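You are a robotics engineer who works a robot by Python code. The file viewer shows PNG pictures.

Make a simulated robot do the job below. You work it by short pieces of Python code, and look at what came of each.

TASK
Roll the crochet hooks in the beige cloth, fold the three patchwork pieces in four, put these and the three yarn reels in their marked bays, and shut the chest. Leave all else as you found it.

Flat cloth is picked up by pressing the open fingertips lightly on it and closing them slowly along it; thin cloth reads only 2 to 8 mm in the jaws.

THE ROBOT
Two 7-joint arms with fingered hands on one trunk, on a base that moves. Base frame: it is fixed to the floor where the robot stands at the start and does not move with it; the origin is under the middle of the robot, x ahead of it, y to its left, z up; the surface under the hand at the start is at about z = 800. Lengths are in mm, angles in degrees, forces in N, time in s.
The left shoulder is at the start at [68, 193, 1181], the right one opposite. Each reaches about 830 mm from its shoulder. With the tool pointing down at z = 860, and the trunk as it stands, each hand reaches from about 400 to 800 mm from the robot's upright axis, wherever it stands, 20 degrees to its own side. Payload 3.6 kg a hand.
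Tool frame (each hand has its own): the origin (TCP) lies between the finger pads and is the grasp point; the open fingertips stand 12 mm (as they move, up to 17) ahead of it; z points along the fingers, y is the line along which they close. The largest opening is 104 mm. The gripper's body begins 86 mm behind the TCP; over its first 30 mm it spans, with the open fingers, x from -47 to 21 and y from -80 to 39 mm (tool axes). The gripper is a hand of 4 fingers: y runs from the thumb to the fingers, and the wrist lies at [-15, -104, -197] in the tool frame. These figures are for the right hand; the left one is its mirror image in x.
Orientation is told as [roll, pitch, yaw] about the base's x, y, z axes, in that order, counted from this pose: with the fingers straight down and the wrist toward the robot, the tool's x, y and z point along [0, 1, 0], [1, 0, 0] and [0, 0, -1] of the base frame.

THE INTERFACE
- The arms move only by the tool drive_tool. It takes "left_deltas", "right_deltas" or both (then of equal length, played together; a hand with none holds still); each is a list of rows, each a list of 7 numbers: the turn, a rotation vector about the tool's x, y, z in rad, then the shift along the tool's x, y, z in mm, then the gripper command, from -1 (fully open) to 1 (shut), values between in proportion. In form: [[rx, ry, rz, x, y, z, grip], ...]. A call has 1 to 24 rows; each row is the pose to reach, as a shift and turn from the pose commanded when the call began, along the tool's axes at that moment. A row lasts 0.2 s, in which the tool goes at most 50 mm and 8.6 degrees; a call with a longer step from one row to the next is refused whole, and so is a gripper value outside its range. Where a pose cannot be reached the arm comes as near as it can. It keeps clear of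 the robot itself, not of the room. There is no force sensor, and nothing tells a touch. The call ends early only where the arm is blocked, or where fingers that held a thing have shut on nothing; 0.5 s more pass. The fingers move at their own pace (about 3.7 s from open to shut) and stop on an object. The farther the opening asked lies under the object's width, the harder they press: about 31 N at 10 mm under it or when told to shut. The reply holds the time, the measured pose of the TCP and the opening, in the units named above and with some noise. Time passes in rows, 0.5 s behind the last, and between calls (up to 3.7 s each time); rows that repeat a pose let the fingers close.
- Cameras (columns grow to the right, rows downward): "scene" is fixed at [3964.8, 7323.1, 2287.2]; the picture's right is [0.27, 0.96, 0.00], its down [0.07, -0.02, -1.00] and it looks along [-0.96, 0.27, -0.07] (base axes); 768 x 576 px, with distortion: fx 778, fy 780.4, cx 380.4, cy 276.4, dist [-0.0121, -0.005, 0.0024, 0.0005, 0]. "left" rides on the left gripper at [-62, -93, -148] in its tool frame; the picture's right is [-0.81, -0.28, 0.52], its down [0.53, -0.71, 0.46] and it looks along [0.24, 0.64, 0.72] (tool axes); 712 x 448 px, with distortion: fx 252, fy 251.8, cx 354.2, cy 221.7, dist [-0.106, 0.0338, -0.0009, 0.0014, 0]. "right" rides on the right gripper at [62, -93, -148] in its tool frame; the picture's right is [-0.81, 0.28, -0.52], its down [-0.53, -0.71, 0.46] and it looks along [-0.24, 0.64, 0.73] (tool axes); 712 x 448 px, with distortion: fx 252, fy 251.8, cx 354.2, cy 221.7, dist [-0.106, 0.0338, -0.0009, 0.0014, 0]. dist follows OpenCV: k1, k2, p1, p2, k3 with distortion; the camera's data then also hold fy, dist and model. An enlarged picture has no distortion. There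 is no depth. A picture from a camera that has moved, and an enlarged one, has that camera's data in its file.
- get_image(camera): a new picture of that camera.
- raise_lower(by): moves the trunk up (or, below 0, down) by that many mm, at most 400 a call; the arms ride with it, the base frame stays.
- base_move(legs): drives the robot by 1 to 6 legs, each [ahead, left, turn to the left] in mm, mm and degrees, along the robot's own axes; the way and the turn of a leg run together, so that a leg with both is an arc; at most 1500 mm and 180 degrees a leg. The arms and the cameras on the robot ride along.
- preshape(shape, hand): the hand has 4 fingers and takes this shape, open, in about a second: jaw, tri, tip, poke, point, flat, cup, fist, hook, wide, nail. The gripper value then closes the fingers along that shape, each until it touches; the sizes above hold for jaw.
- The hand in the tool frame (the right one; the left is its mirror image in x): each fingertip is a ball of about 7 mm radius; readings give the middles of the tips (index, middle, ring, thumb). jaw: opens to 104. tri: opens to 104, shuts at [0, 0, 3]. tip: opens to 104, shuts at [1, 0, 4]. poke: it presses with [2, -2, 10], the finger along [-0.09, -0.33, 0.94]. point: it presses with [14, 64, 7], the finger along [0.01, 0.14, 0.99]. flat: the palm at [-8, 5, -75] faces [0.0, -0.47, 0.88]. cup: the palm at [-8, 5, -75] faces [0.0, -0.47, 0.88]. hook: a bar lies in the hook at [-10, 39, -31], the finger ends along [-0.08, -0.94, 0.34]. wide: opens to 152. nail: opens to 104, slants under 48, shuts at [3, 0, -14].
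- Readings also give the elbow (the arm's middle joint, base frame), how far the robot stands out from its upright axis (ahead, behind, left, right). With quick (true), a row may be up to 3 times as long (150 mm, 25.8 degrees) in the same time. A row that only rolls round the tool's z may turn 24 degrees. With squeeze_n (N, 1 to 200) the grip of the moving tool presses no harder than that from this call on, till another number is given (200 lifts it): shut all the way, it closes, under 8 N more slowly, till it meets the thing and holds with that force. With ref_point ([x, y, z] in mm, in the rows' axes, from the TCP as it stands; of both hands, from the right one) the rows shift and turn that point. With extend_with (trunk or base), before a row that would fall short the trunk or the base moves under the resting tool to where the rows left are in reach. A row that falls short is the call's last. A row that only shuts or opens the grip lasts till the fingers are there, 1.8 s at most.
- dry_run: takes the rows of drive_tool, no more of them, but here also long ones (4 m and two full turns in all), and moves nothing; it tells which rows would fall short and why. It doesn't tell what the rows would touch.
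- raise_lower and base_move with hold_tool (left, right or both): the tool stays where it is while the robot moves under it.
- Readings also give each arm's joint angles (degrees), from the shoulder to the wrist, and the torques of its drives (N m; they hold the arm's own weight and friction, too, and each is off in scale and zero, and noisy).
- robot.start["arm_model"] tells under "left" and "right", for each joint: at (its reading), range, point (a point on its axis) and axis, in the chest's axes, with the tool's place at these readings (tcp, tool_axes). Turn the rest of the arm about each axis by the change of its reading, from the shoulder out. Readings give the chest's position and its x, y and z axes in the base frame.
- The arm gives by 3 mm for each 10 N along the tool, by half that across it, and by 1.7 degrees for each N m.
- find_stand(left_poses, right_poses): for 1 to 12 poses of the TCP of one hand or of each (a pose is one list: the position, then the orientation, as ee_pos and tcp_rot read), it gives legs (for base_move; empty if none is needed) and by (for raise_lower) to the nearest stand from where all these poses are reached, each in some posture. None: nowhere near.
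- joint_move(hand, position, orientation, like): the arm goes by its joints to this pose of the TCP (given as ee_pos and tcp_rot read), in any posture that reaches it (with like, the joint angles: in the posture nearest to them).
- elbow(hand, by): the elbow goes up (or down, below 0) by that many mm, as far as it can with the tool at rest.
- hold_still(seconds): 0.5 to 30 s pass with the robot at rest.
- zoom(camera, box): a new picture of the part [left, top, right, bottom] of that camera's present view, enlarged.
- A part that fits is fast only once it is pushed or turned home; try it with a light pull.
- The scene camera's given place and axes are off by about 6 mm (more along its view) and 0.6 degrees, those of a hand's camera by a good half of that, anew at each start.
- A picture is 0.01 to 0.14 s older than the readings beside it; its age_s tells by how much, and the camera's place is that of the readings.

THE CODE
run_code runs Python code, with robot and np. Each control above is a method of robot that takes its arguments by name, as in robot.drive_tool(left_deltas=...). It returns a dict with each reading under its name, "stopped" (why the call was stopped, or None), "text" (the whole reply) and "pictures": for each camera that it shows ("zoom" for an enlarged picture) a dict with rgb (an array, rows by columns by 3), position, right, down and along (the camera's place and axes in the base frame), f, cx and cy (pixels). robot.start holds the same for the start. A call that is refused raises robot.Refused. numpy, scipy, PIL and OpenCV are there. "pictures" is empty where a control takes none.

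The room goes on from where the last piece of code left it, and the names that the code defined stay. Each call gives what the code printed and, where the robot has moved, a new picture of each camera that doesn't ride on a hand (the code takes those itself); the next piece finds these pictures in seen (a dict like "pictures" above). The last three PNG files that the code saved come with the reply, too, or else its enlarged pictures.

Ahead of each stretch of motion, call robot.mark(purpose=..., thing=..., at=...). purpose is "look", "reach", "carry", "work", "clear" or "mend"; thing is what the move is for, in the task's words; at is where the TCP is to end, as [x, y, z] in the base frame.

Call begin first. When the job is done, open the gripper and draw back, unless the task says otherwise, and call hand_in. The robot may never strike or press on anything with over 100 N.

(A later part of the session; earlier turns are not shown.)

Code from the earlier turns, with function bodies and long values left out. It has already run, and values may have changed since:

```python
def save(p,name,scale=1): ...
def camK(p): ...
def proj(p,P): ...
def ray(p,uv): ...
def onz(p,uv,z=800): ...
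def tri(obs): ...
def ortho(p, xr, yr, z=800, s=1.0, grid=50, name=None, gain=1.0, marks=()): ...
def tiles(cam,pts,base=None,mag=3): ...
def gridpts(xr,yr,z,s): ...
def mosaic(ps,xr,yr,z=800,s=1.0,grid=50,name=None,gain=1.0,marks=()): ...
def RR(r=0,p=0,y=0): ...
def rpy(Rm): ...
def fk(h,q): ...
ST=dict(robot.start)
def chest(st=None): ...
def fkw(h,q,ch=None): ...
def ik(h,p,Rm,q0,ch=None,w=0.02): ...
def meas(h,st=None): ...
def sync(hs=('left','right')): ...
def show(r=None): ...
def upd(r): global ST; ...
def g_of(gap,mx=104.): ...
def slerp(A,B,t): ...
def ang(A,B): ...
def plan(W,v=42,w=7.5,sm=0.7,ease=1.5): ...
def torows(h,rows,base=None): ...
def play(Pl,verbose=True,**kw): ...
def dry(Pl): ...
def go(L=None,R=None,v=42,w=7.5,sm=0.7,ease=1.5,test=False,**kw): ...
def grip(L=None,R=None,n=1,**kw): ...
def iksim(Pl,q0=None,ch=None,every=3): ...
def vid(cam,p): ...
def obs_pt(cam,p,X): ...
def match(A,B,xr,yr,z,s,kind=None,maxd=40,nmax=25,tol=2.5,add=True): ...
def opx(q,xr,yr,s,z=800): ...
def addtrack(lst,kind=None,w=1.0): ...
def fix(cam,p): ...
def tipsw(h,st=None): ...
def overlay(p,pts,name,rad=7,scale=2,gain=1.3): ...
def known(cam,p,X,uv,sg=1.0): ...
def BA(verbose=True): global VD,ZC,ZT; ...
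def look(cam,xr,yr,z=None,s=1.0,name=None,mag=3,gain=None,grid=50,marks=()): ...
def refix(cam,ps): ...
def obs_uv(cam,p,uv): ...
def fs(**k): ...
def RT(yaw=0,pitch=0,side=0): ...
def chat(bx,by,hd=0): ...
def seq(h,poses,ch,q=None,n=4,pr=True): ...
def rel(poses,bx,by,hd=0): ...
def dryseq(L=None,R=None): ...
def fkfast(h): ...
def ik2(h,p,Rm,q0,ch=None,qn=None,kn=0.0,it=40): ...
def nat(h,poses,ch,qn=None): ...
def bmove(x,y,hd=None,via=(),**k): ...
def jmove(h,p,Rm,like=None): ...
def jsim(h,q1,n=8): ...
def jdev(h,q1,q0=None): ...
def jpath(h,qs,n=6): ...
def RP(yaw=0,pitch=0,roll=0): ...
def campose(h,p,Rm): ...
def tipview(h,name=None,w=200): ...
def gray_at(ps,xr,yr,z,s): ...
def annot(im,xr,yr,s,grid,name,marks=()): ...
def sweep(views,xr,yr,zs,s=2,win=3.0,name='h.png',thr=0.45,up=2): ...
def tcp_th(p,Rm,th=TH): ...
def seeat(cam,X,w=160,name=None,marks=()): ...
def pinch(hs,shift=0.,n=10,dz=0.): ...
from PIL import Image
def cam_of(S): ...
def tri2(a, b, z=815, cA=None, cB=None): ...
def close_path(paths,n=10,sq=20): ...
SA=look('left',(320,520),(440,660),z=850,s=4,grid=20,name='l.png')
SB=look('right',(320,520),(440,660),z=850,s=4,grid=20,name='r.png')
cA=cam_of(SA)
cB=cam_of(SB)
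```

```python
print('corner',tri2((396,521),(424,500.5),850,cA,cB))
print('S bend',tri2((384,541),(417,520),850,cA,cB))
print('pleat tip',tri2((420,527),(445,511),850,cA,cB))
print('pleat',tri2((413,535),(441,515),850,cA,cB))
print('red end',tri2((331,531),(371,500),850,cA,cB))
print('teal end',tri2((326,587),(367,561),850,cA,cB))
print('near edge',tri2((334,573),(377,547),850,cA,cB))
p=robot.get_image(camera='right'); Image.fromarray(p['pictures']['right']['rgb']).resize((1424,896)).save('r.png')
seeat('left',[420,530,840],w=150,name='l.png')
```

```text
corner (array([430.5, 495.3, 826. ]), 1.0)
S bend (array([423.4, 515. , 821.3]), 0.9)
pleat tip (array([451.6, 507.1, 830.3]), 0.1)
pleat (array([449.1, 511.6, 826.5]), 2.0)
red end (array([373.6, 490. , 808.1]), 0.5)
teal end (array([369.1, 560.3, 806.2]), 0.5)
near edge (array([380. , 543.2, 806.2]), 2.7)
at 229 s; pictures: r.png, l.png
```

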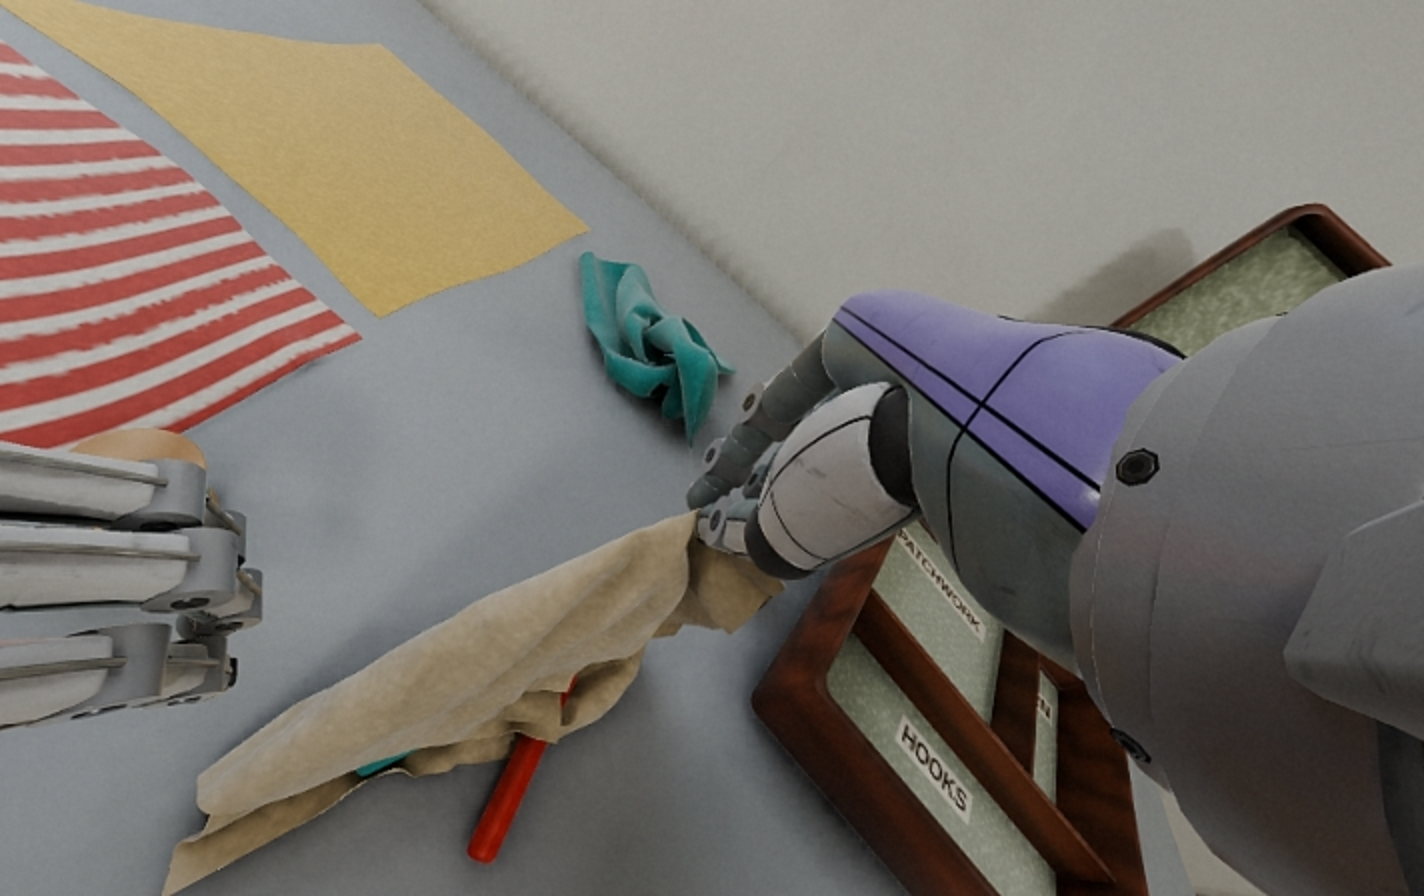

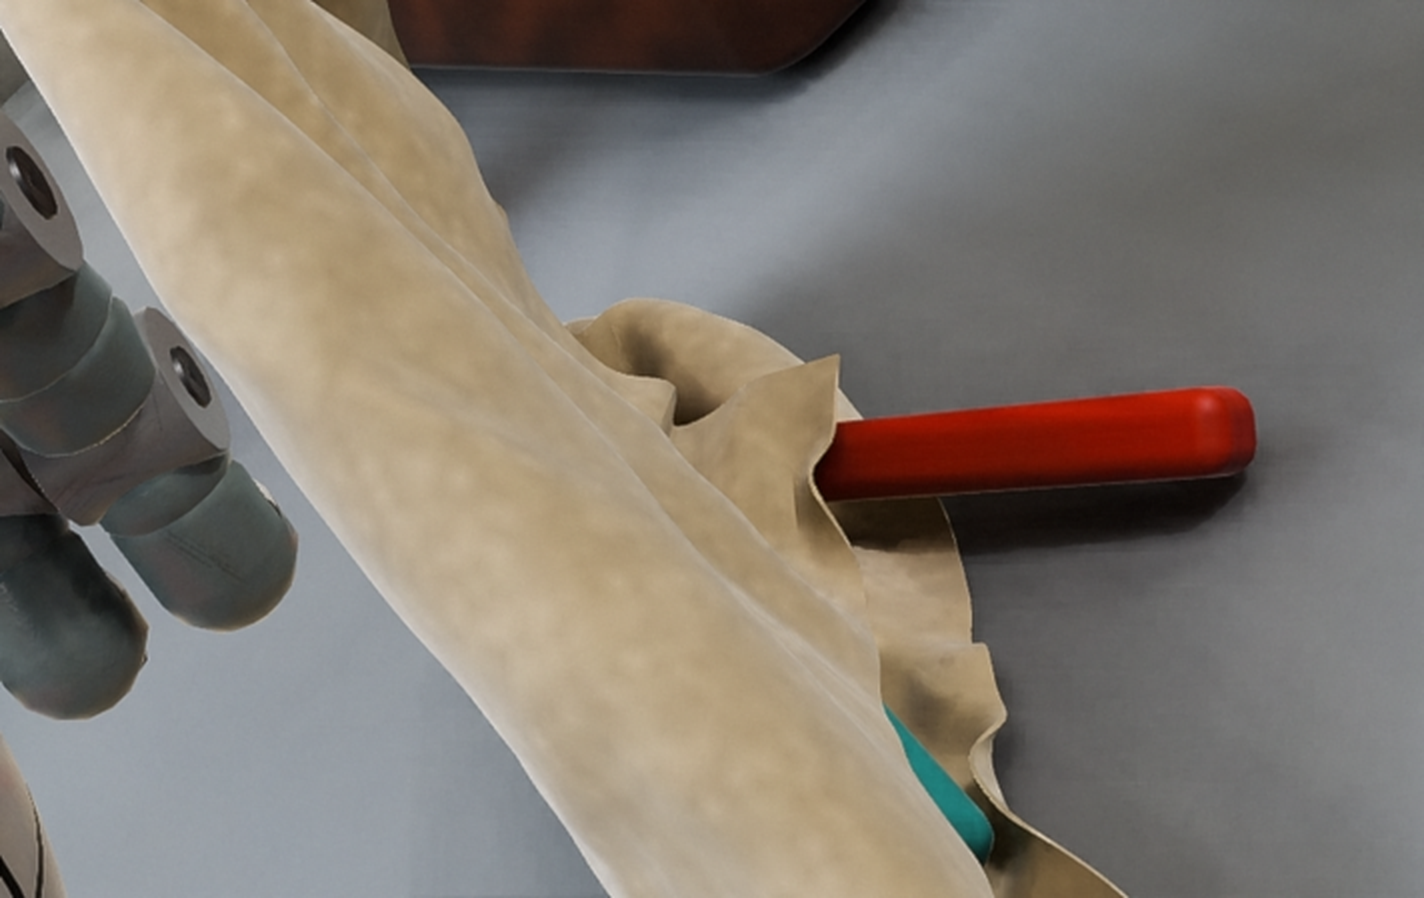

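```python
go(R=[([520,535,1060],RP(14,-20,0),None)],v=11,w=4)
show()
seeat('left',[470,540,890],w=330,name='l.png')
seeat('right',[460,540,850],w=330,name='r.png')
```

```text
NOTE ["right joints allow a turn about the tool's z of: [130.0, -130.0]"]
right rows 9 at [ 518.5  534.4 1060.6] [-4.8, -19.8, 14.9] err [-1.5 -0.6  0.6] 0.5 gap 1.1 q [124, 30, -93, 102, 42, -67, 69]
t 230.9 stopped None base [-111.5, 549.3, 0.8] chest [-59.3, 546.8, 1187.9] bow 27.3
  left [335.0, 640.4, 905.3] [0.1, -25.1, -38.0] gap 52.1 jaw q [76.5, 66.1, -77.1, 134.8, 12.5, -35.5, 57.6] elb [71.0, 1015.0, 1084.0]
  right [518.5, 534.4, 1060.6] [-4.8, -19.8, 14.9] gap 1.1 jaw q [124.3, 30.2, -92.9, 102.3, 42.1, -66.8, 69.4] elb [246.0, 227.0, 1212.0]
at 232 s; pictures: scene, l.png, r.png
```

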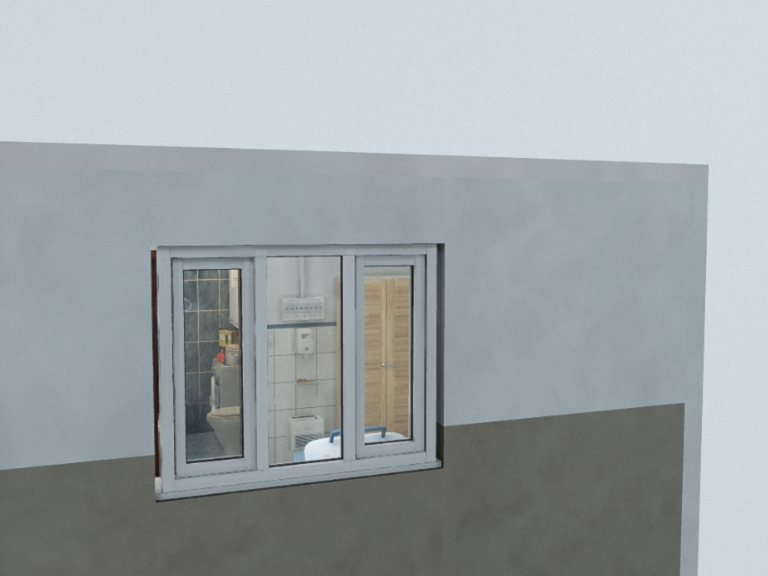

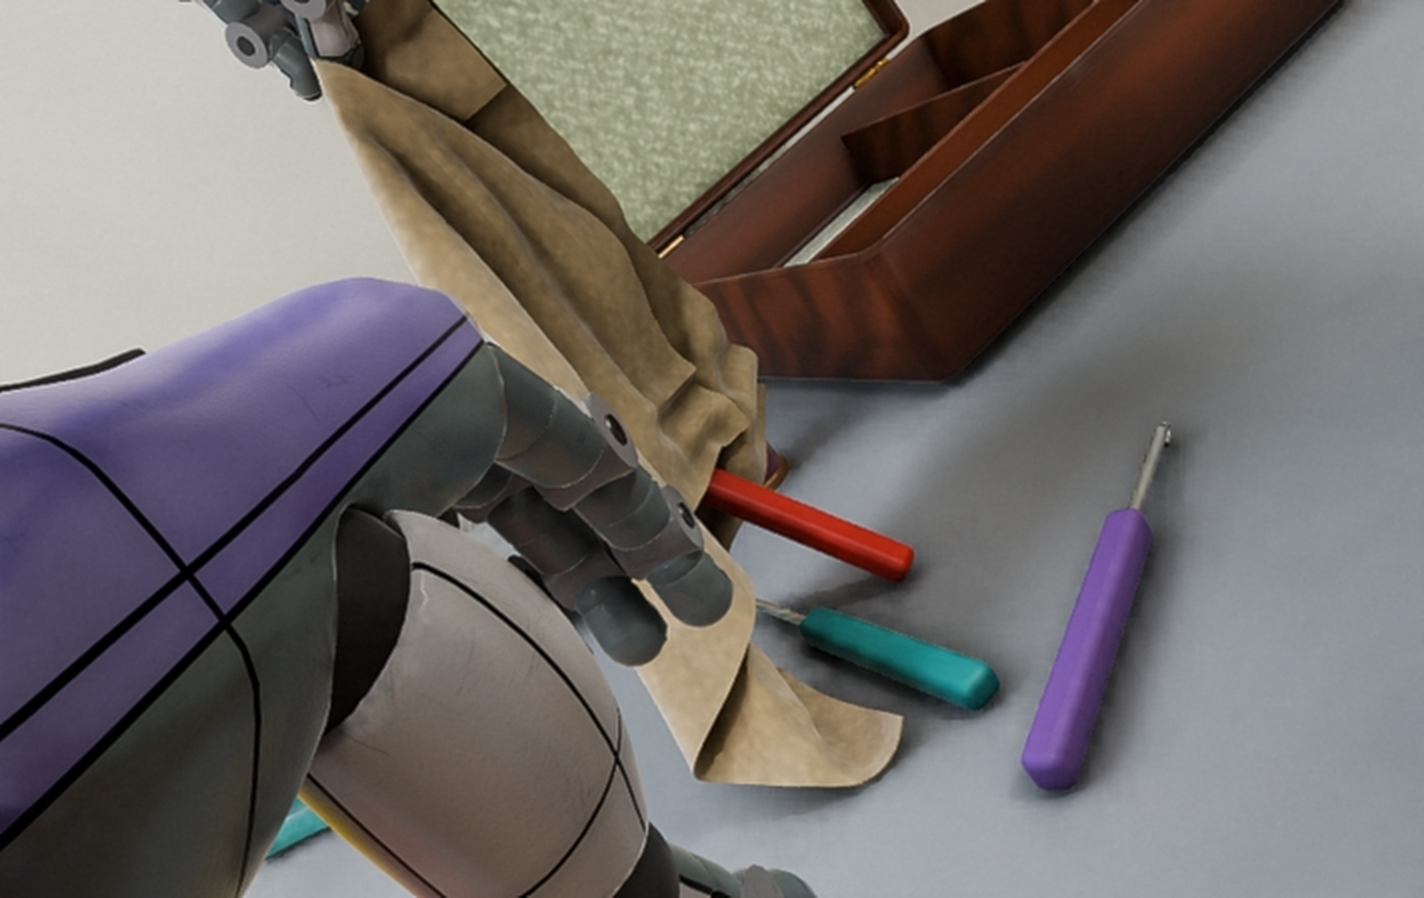

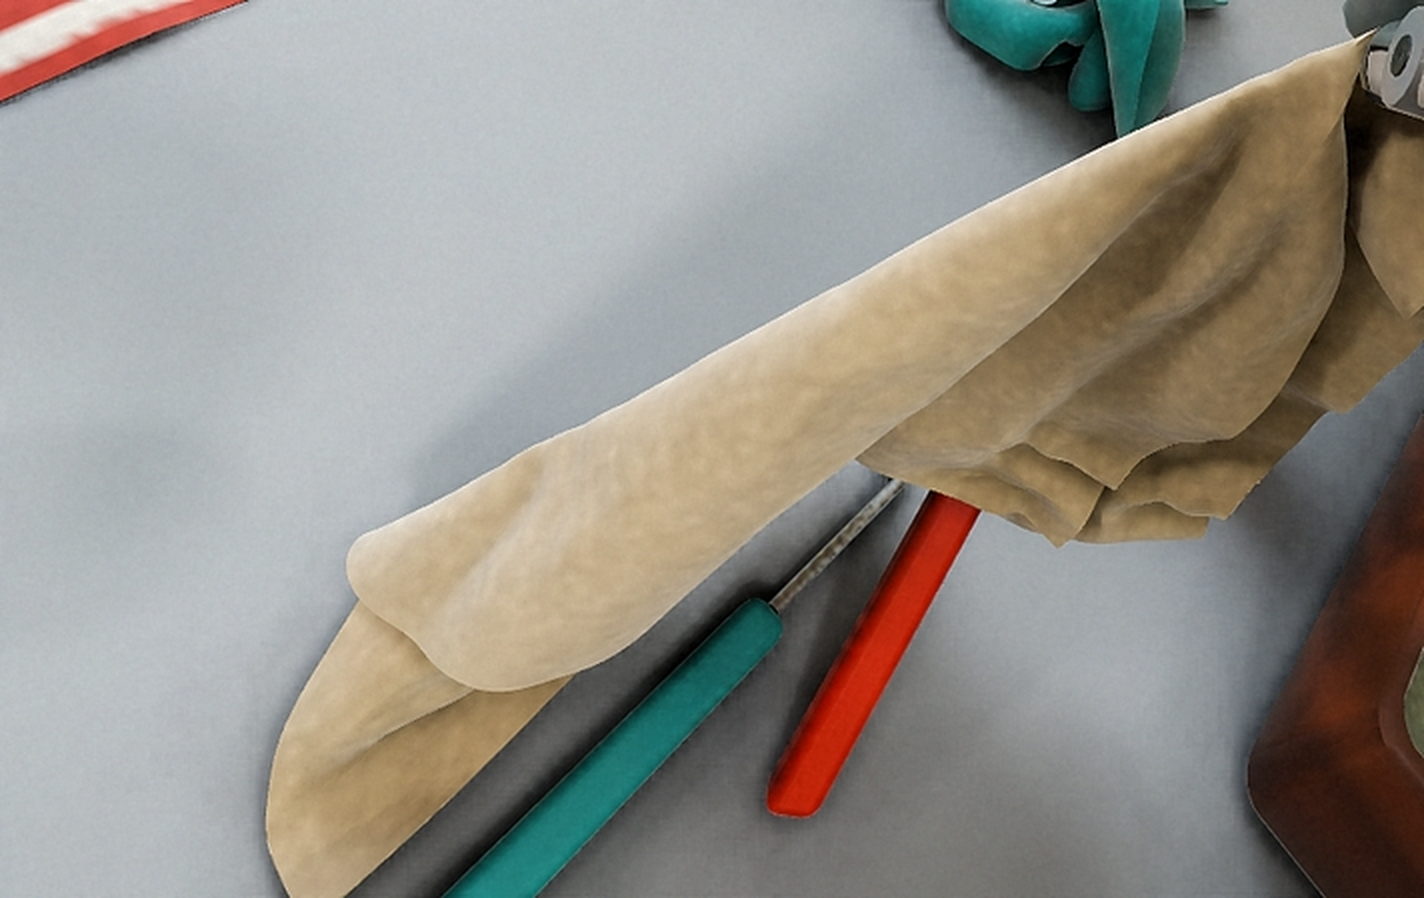

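```python
SA=look('left',(260,560),(380,660),z=806,s=3,grid=20,name='l.png')
SB=look('right',(260,560),(380,660),z=806,s=3,grid=20,name='r.png')
cA=cam_of(SA); cB=cam_of(SB); print(cA,cB)
```

```text
[ 177.90357107  679.64473577 1000.99113967] [ 364.83468524  568.51723234 1157.21622674]
at 232 s; pictures: l.png, r.png
```

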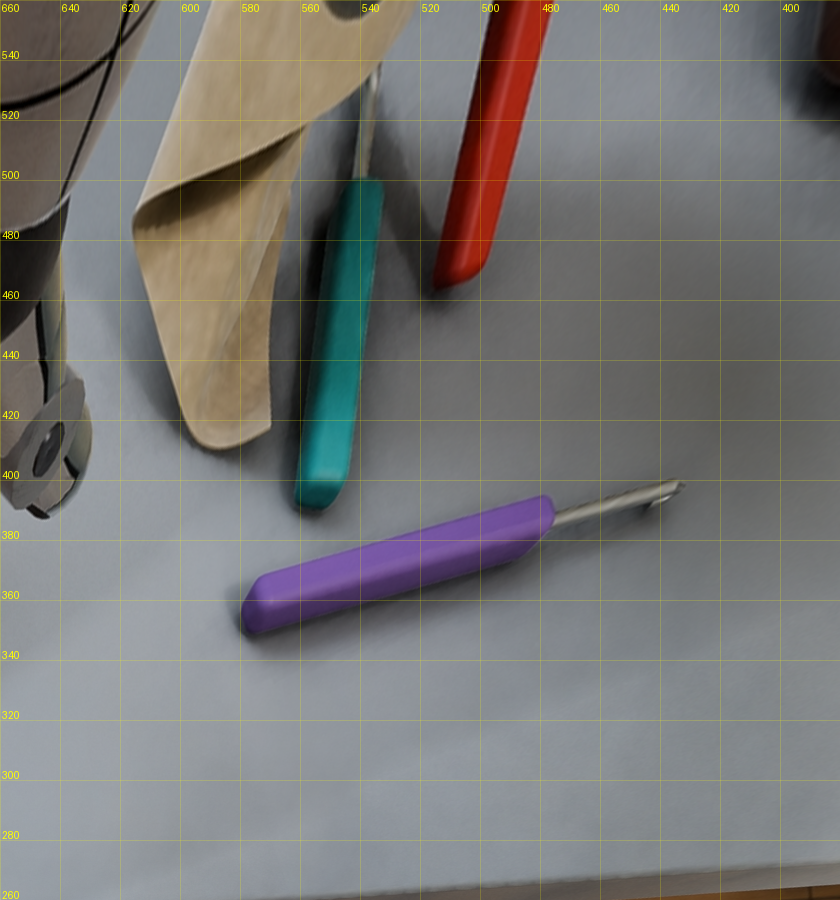

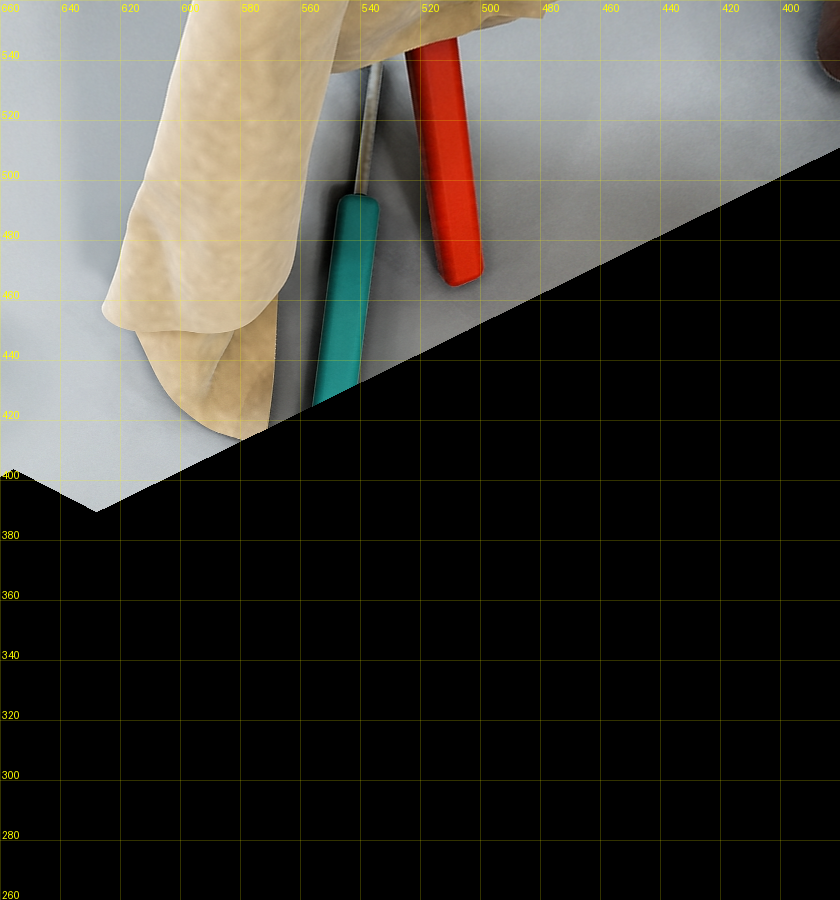

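```python
def planeN(c,a,b,z): 
    n=np.cross(np.array([*a,z])-c,np.array([*b,z])-c); return n/np.linalg.norm(n)
n1=planeN(cA,(470,507),(560,487),806); n2=planeN(cB,(466,506.5),(545,516.5),806)
d=np.cross(n1,n2); d/=np.linalg.norm(d); d*=np.sign(d[2]); print(d, np.degrees(np.arcsin(d[2])), np.degrees(np.arctan2(d[1],d[0])))
E=np.array([466,507,805.]); print('tip',E+152*d,'mid',E+45*d)
print(RT(-85,0,30)[:,2],RT(-85,0,-30)[:,2])
```

```text
[0.6780465  0.23425157 0.69669157] 44.16216723075536 19.0590125183061
tip [569.06306808 542.60623897 910.89711868] mid [496.51209252 517.54132075 836.35112066]
[ 0.49809735  0.04357787 -0.8660254 ] [-0.49809735 -0.04357787 -0.8660254 ]
at 232 s; pictures: none, as the robot has not moved
```

```python
Rg=RT(-71,0,44); print(Rg.round(2))
Pg=E+36*d; Pg_t=Pg-1*Rg[:,2]
robot.mark(purpose='mend',thing='red crochet hook (free it from the cloth)',at=list(map(float,Pg_t.round())))
Ppre=Pg-55*Rg[:,2]
g=g_of(36)
Pl=go(L=[([395,575,900],RT(-55,-12,22),g),(Ppre,Rg,g)],v=22,w=7,test=True)
dryseq(L=[([395,575,900],RT(-55,-12,22)),(Ppre,Rg),(Pg_t,Rg),([440,520,860],RT(-55,0,30)),([345,505,850],RT(-5,0,0)),([336,505,812],RT(0,0,0))])
```

```text
[[ 0.68  0.33  0.66]
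 [ 0.23 -0.95  0.23]
 [ 0.69  0.   -0.72]]
rows 10
every row is in reach
left fingertips at the last pose, as now bent (base frame): [[464.0, 471.0, 863.0], [475.0, 475.0, 875.0], [484.0, 477.0, 889.0], [445.0, 536.0, 868.0]]
every row is in reach
at 232 s; pictures: scene
```

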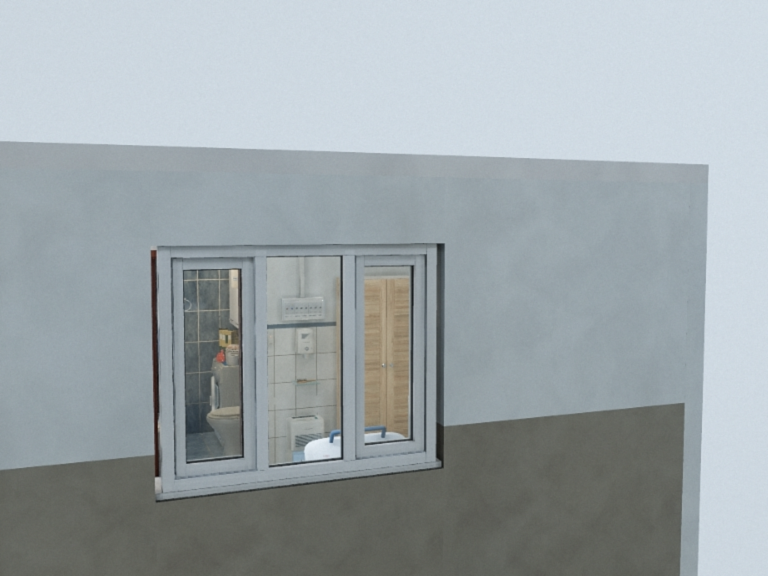

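```python
play(Pl); show()
p=robot.get_image(camera='left')['pictures']['left']
seeat('left',Pg,w=260,name='l.png',marks=[E+s*d for s in (0,20,36,60,80)])
seeat('right',Pg,w=200,name='r.png',marks=[E+s*d for s in (0,20,36,60,80)])
```

```text
NOTE ["left joints allow a turn about the tool's z of: [50.0, -160.0]"]
left rows 10 at [453.9 502.9 869.6] [44.0, 0.0, -70.8] err [-0.4 -0.1 -0. ] 0.2 gap 35.1 q [97, 23, -96, 103, 16, -56, 17]
t 235.0 stopped None base [-111.5, 549.4, 0.8] chest [-59.4, 546.8, 1188.0] bow 27.3
  left [453.9, 502.9, 869.6] [44.0, 0.0, -70.8] gap 35.1 jaw q [97.3, 22.6, -95.6, 103.1, 15.8, -56.0, 16.9] elb [235.0, 837.0, 1074.0]
  right [518.4, 534.7, 1060.8] [-4.8, -19.8, 14.9] gap 1.1 jaw q [124.3, 30.2, -92.9, 102.3, 42.1, -66.8, 69.4] elb [246.0, 227.0, 1212.0]
at 235 s; pictures: scene, l.png, r.png
```

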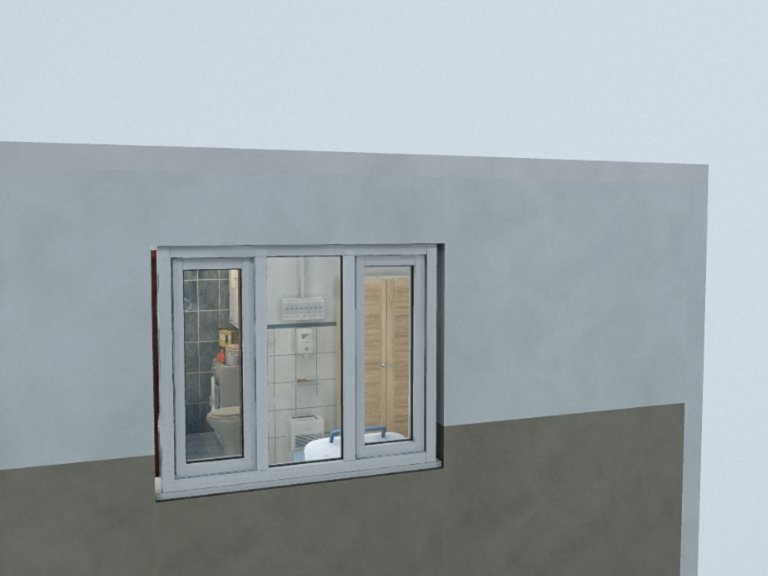

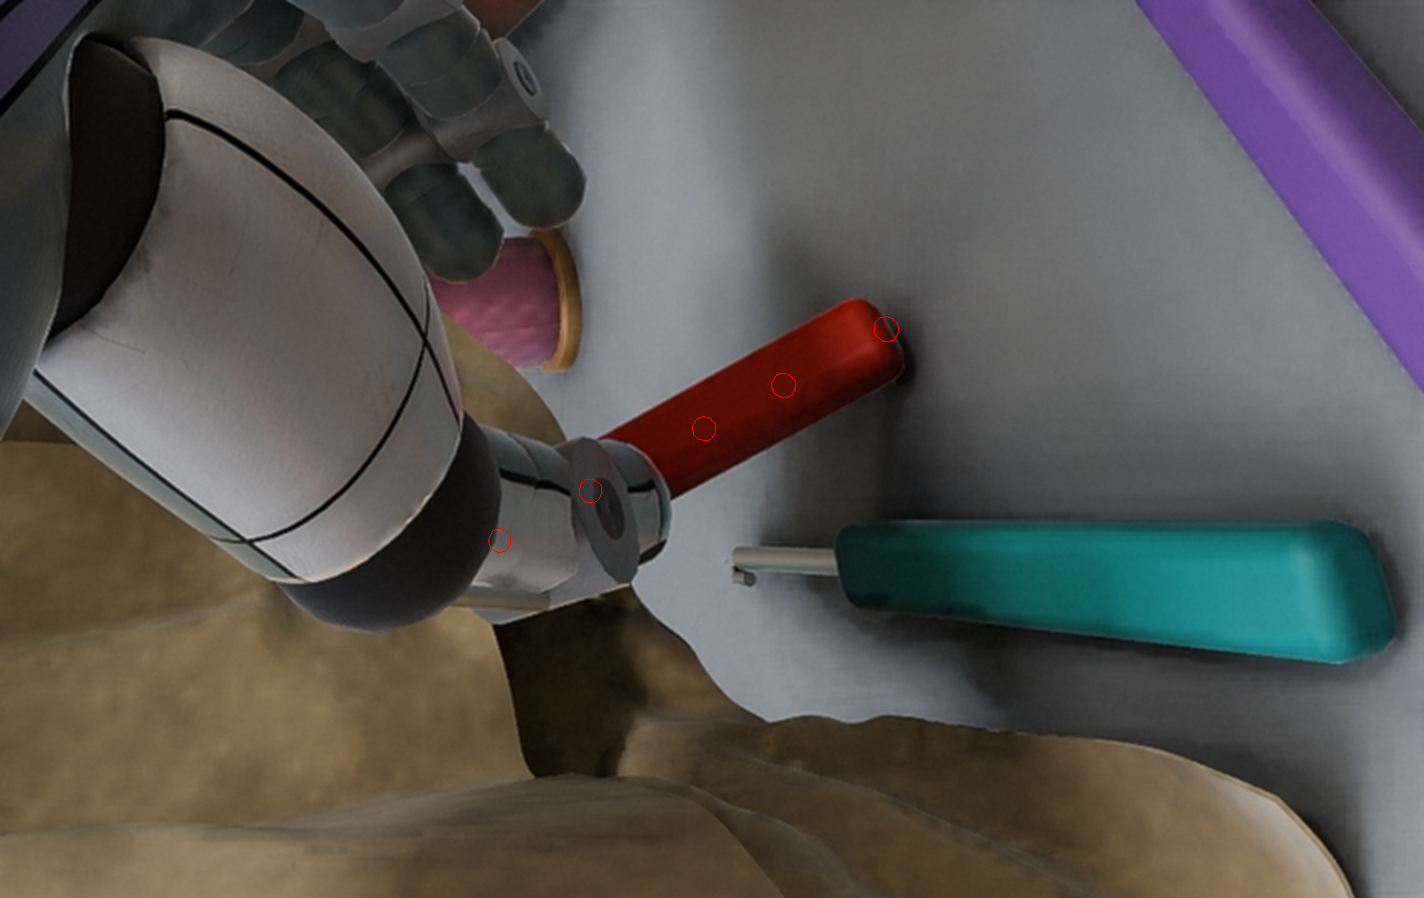

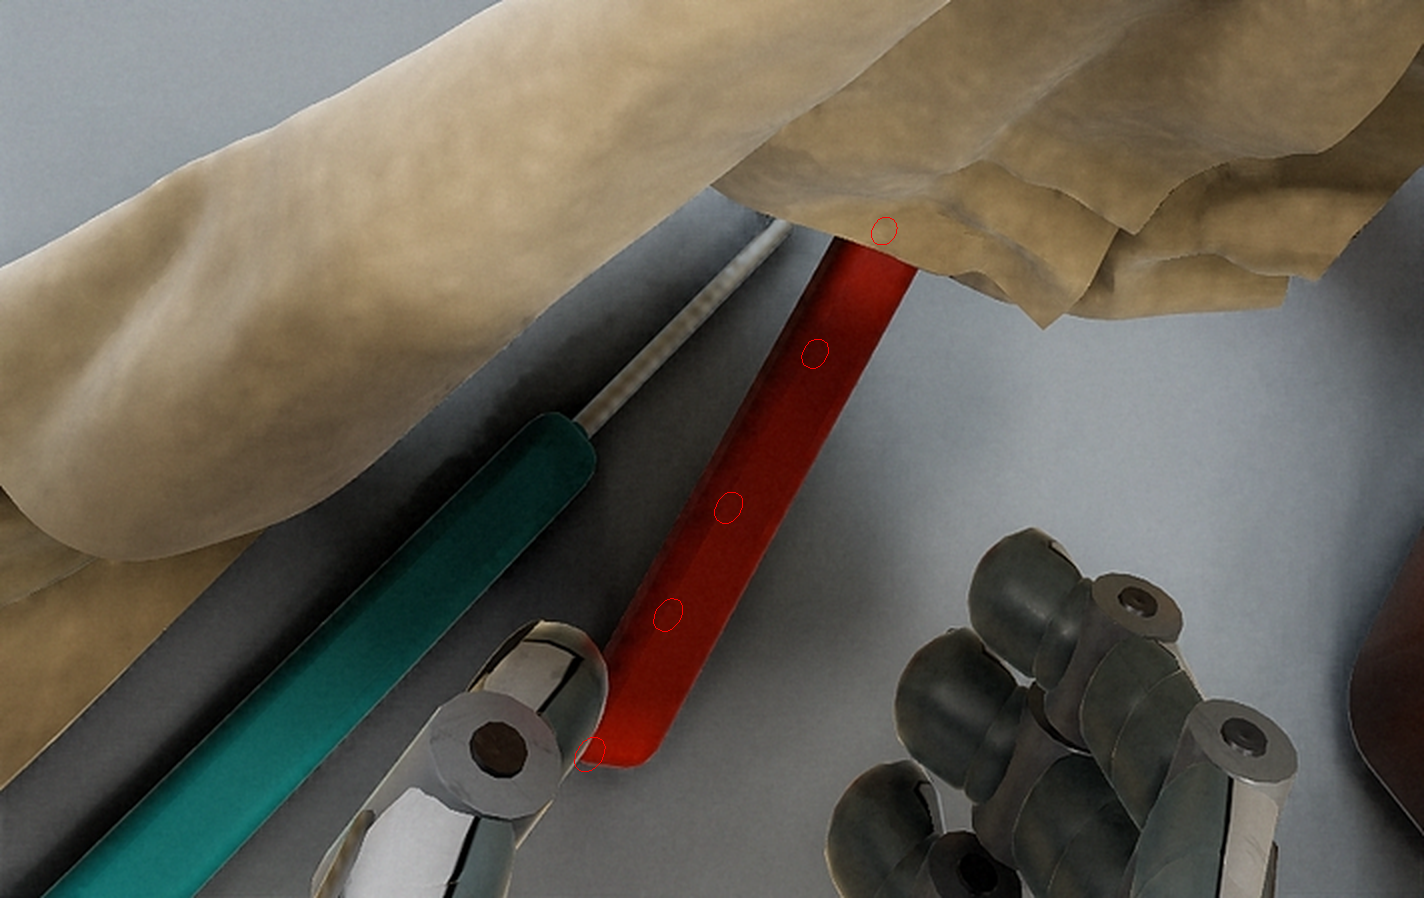

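```python
Pg_t=Pg-2.5*Rg[:,2]+np.array([0.5,-1,0])
go(L=[(Pg_t,Rg,None)],v=13)
grip(L=1.,n=4,squeeze_n=8)
show(); print(ST['left_fingertips'])
seeat('left',Pg,w=260,name='l.png')
```

```text
NOTE ["left joints allow a turn about the tool's z of: [70.0, -150.0]"]
left rows 6 at [489.7 513.9 831.7] [43.9, -0.1, -70.8] err [ 0.4  0.  -0.2] 0.2 gap 35.1 q [96, 21, -97, 92, 14, -46, 16]
NOTE ["left joints allow a turn about the tool's z of: [70.0, -150.0]"]
left rows 4 at [489.6 514.1 831.8] [43.9, -0.1, -70.8] err [ 0.3  0.2 -0.1] 0.2 gap 11.1 q [96, 21, -97, 92, 14, -46, 16]
t 239.0 stopped None base [-111.5, 549.4, 0.8] chest [-59.2, 546.8, 1187.5] bow 27.3
  left [489.6, 514.1, 831.8] [43.9, -0.1, -70.8] gap 11.1 jaw q [95.5, 21.3, -97.2, 92.0, 14.3, -46.2, 16.4] elb [233.1, 830.0, 1063.0]
  right [518.4, 534.6, 1060.7] [-4.8, -19.8, 14.9] gap 1.1 jaw q [124.4, 30.2, -92.9, 102.3, 42.1, -66.9, 69.3] elb [246.0, 227.0, 1212.0]
[[-5.5, 12.7, 3.5], [10.8, 12.6, 4.8], [26.8, 8.6, 0.7], [-1.4, -13.3, 3.2]]
at 239 s; pictures: scene, l.png
```

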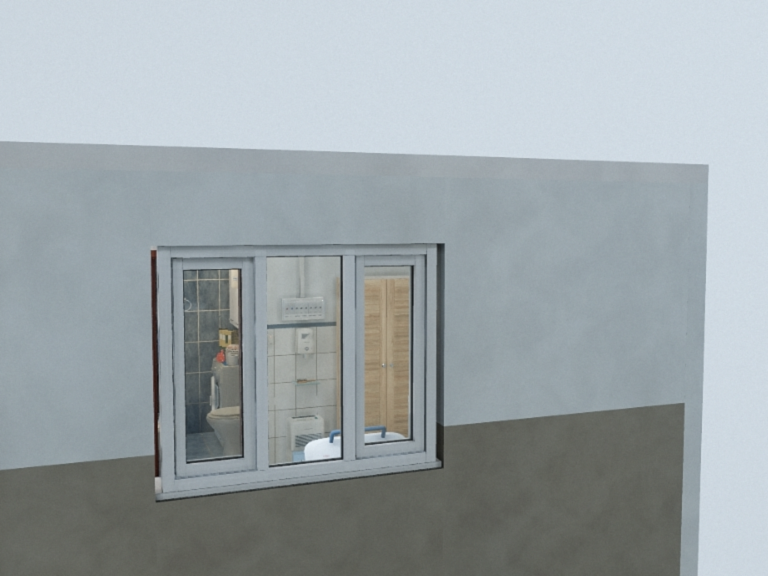

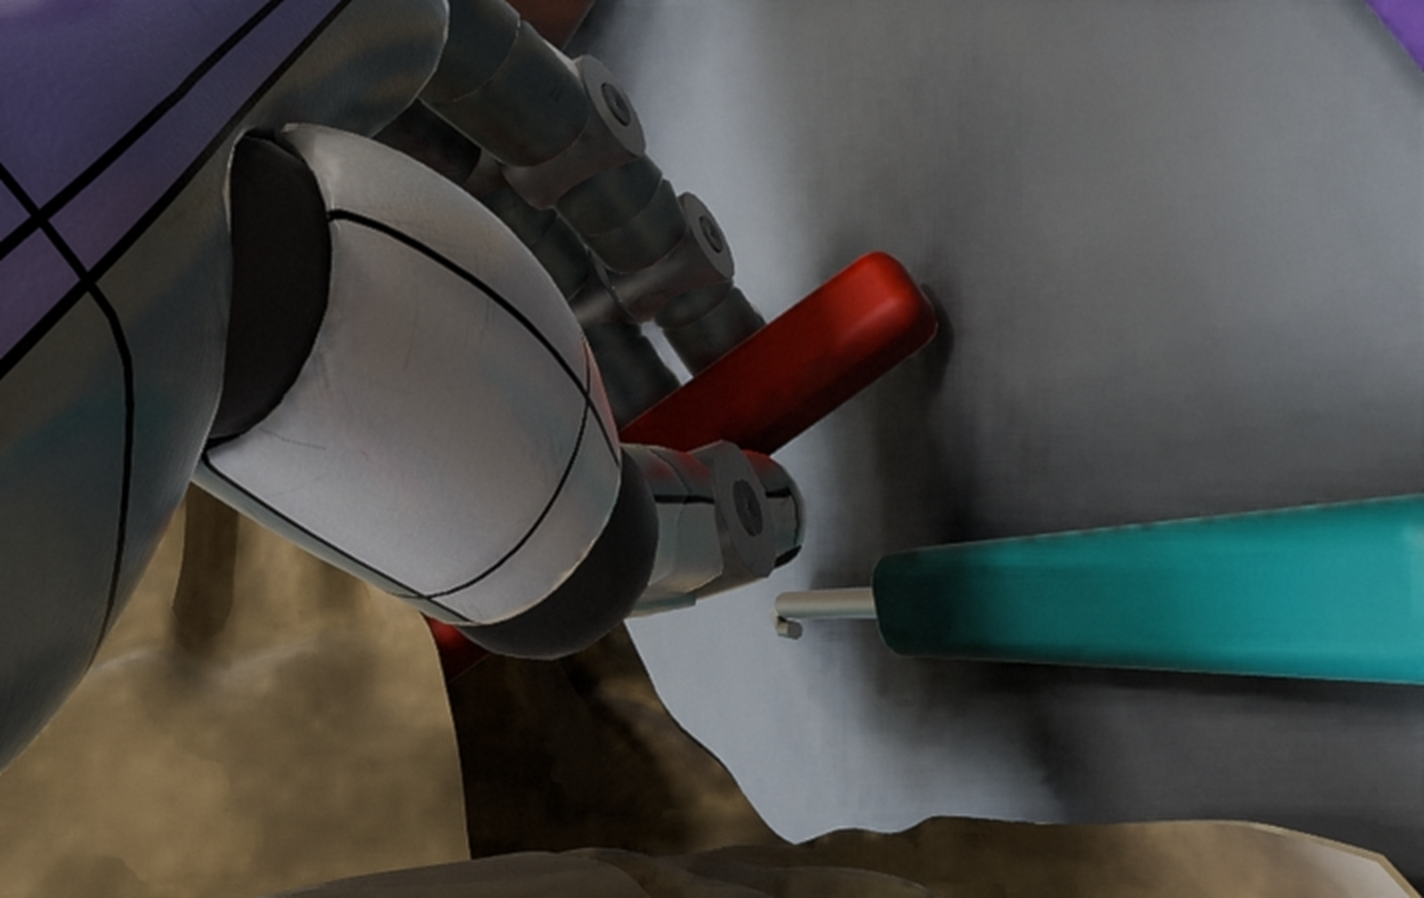

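```python
robot.mark(purpose='mend',thing='beige cloth (off the red hook)',at=[590,556,1105])
go(R=[([590,556,1105],RP(14,-30,0),None)],v=10,w=4)
show(); print(ST['left_fingertips'],ST['right_fingertips'])
seeat('left',[540,535,885],w=330,name='l.png')
seeat('right',[540,535,885],w=260,name='r.png')
```

```text
NOTE ["right joints allow a turn about the tool's z of: [100.0, -40.0]"]
right rows 11 at [ 588.7  555.4 1106.2] [-7.9, -29.3, 16.1] err [-1.3 -0.6  1.2] 0.3 gap 1.1 q [125, 23, -92, 87, 35, -60, 66]
t 241.9 stopped None base [-111.5, 549.4, 0.8] chest [-59.3, 546.8, 1187.9] bow 27.3
  left [489.5, 513.9, 831.9] [43.9, -0.1, -70.8] gap 11.6 jaw q [95.4, 21.2, -97.2, 91.9, 14.3, -46.1, 16.4] elb [233.1, 830.0, 1063.0]
  right [588.7, 555.4, 1106.2] [-7.9, -29.3, 16.1] gap 1.1 jaw q [125.0, 22.7, -92.2, 87.4, 35.1, -59.8, 66.5] elb [259.0, 265.0, 1218.0]
[[-5.5, 12.7, 3.5], [10.8, 12.6, 4.8], [26.8, 8.6, 0.7], [0.3, -13.1, 2.1]] [[7.6, 8.0, 4.1], [-11.0, 4.5, 1.9], [-27.5, 3.1, 0.9], [1.5, -1.3, 0.6]]
at 245 s; pictures: scene, l.png, r.png
```

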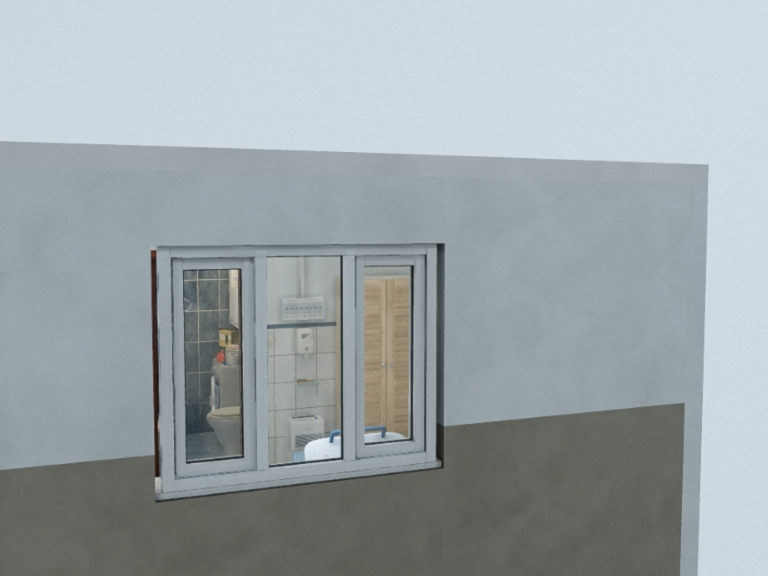

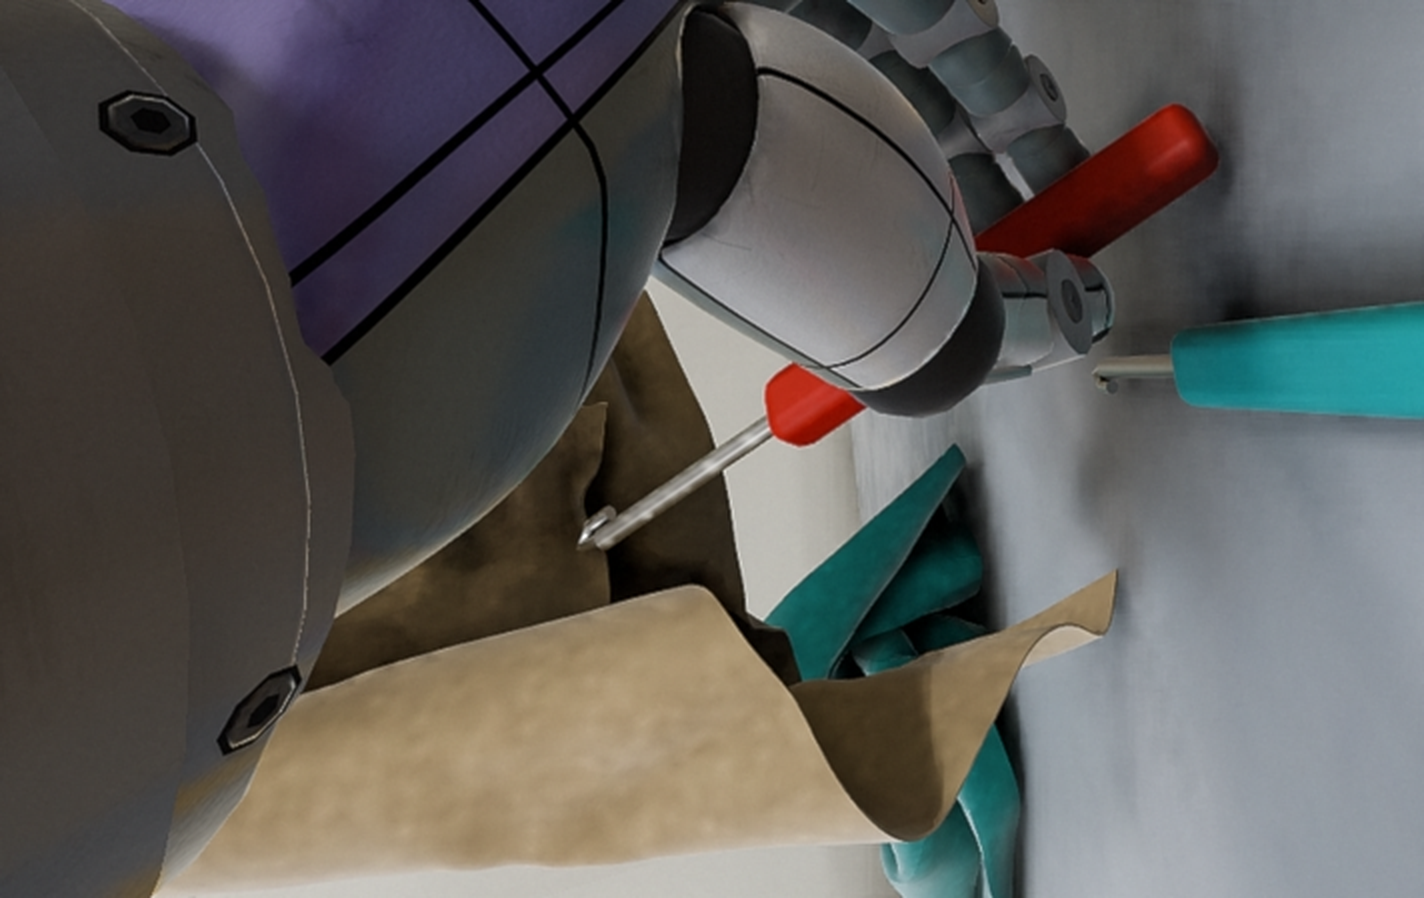

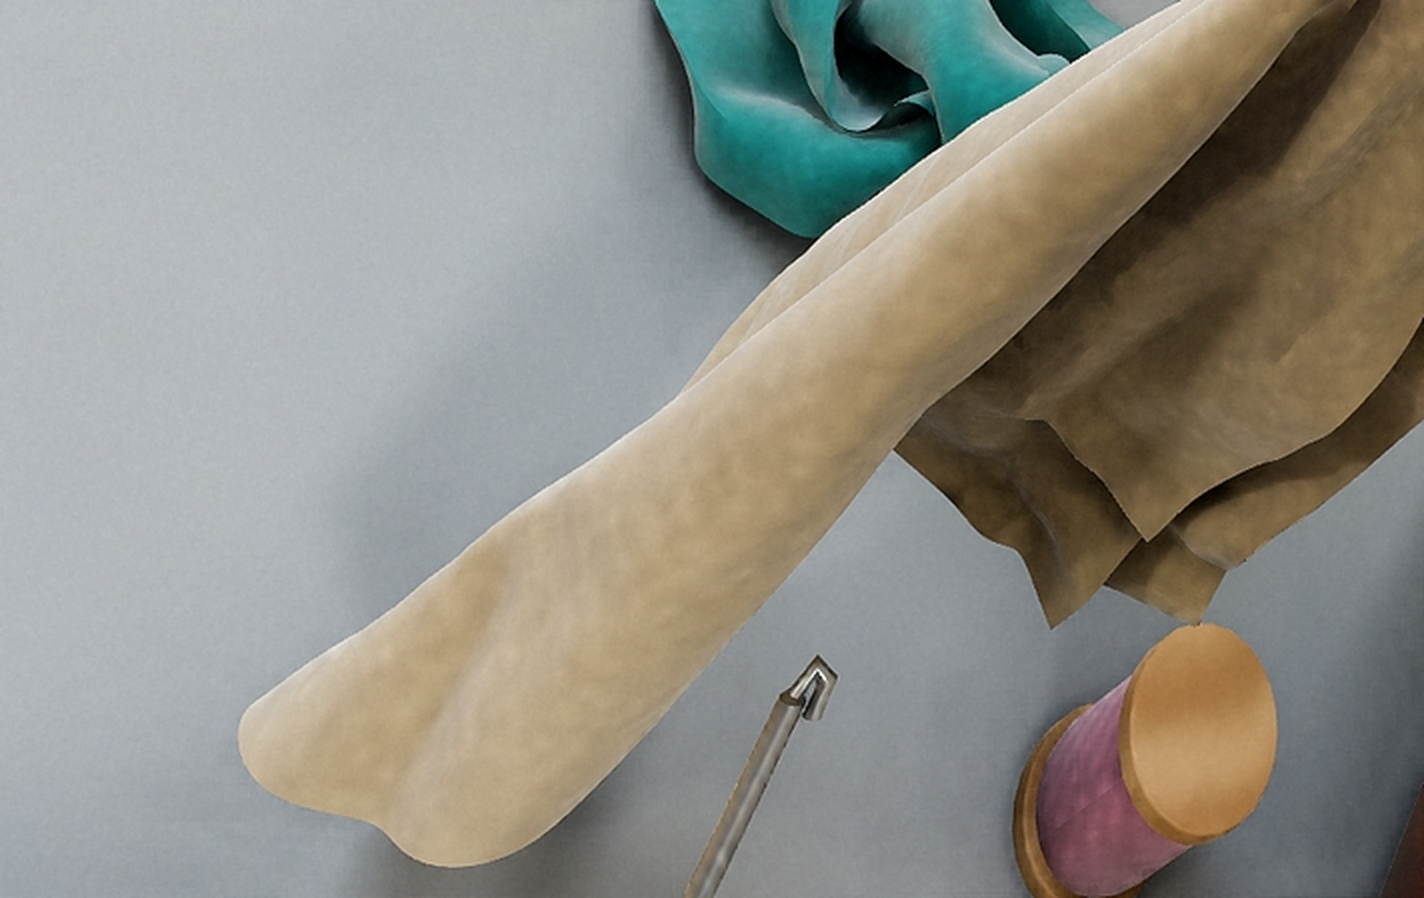

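```python
robot.mark(purpose='mend',thing='red crochet hook (lay it aside)',at=[332,490,813])
Pl=go(L=[([440,505,858],RT(-62,0,34),None),([365,495,852],RT(-15,0,8),None),([334,490,832],RT(12,0,0),None),([332,490,813],RT(13,0,0),None)],v=[24,24,14,7],w=8,test=True)
```

```text
rows 17
every row is in reach
left fingertips at the last pose, as now bent (base frame): [[345.0, 487.0, 809.0], [341.0, 503.0, 810.0], [335.0, 519.0, 813.0], [319.0, 487.0, 811.0]]
at 245 s; pictures: scene
```

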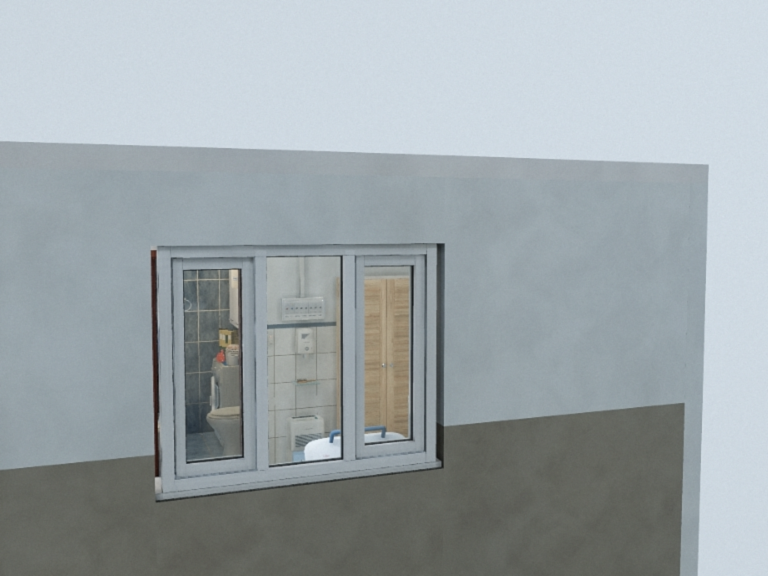

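```python
play(Pl)
tipview('left',w=300,name='l.png')
grip(L=g_of(26),n=3)
show(); print(ST['left_fingertips'])
tipview('left',w=300,name='r.png')
```

```text
NOTE ["left joints allow a turn about the tool's z of: [250.0, -80.0]"]
left rows 17 at [332.  489.9 813.2] [0.1, 0.0, 12.8] err [ 0.  -0.1  0.2] 0.2 gap 12.2 q [74, 9, -79, 105, 10, -105, 90]
NOTE ["left joints allow a turn about the tool's z of: [250.0, -80.0]"]
left rows 3 at [332.1 490.1 813.3] [0.1, 0.0, 12.8] err [0.1 0.1 0.3] 0.2 gap 24.6 q [74, 9, -79, 105, 10, -105, 89]
t 250.3 stopped None base [-111.5, 549.4, 0.8] chest [-59.4, 546.9, 1188.3] bow 27.2
  left [332.1, 490.1, 813.3] [0.1, 0.0, 12.8] gap 24.6 jaw q [73.7, 9.2, -78.6, 105.3, 10.5, -105.2, 89.4] elb [186.0, 765.0, 968.0]
  right [588.7, 555.1, 1106.2] [-7.9, -29.3, 16.1] gap 1.1 jaw q [124.9, 22.8, -92.2, 87.4, 35.0, -59.7, 66.5] elb [259.0, 265.0, 1218.0]
[[-6.5, 19.8, 4.1], [10.7, 19.4, 4.3], [28.3, 21.0, -0.2], [0.4, -20.0, 3.3]]
at 250 s; pictures: scene, l.png, r.png
```

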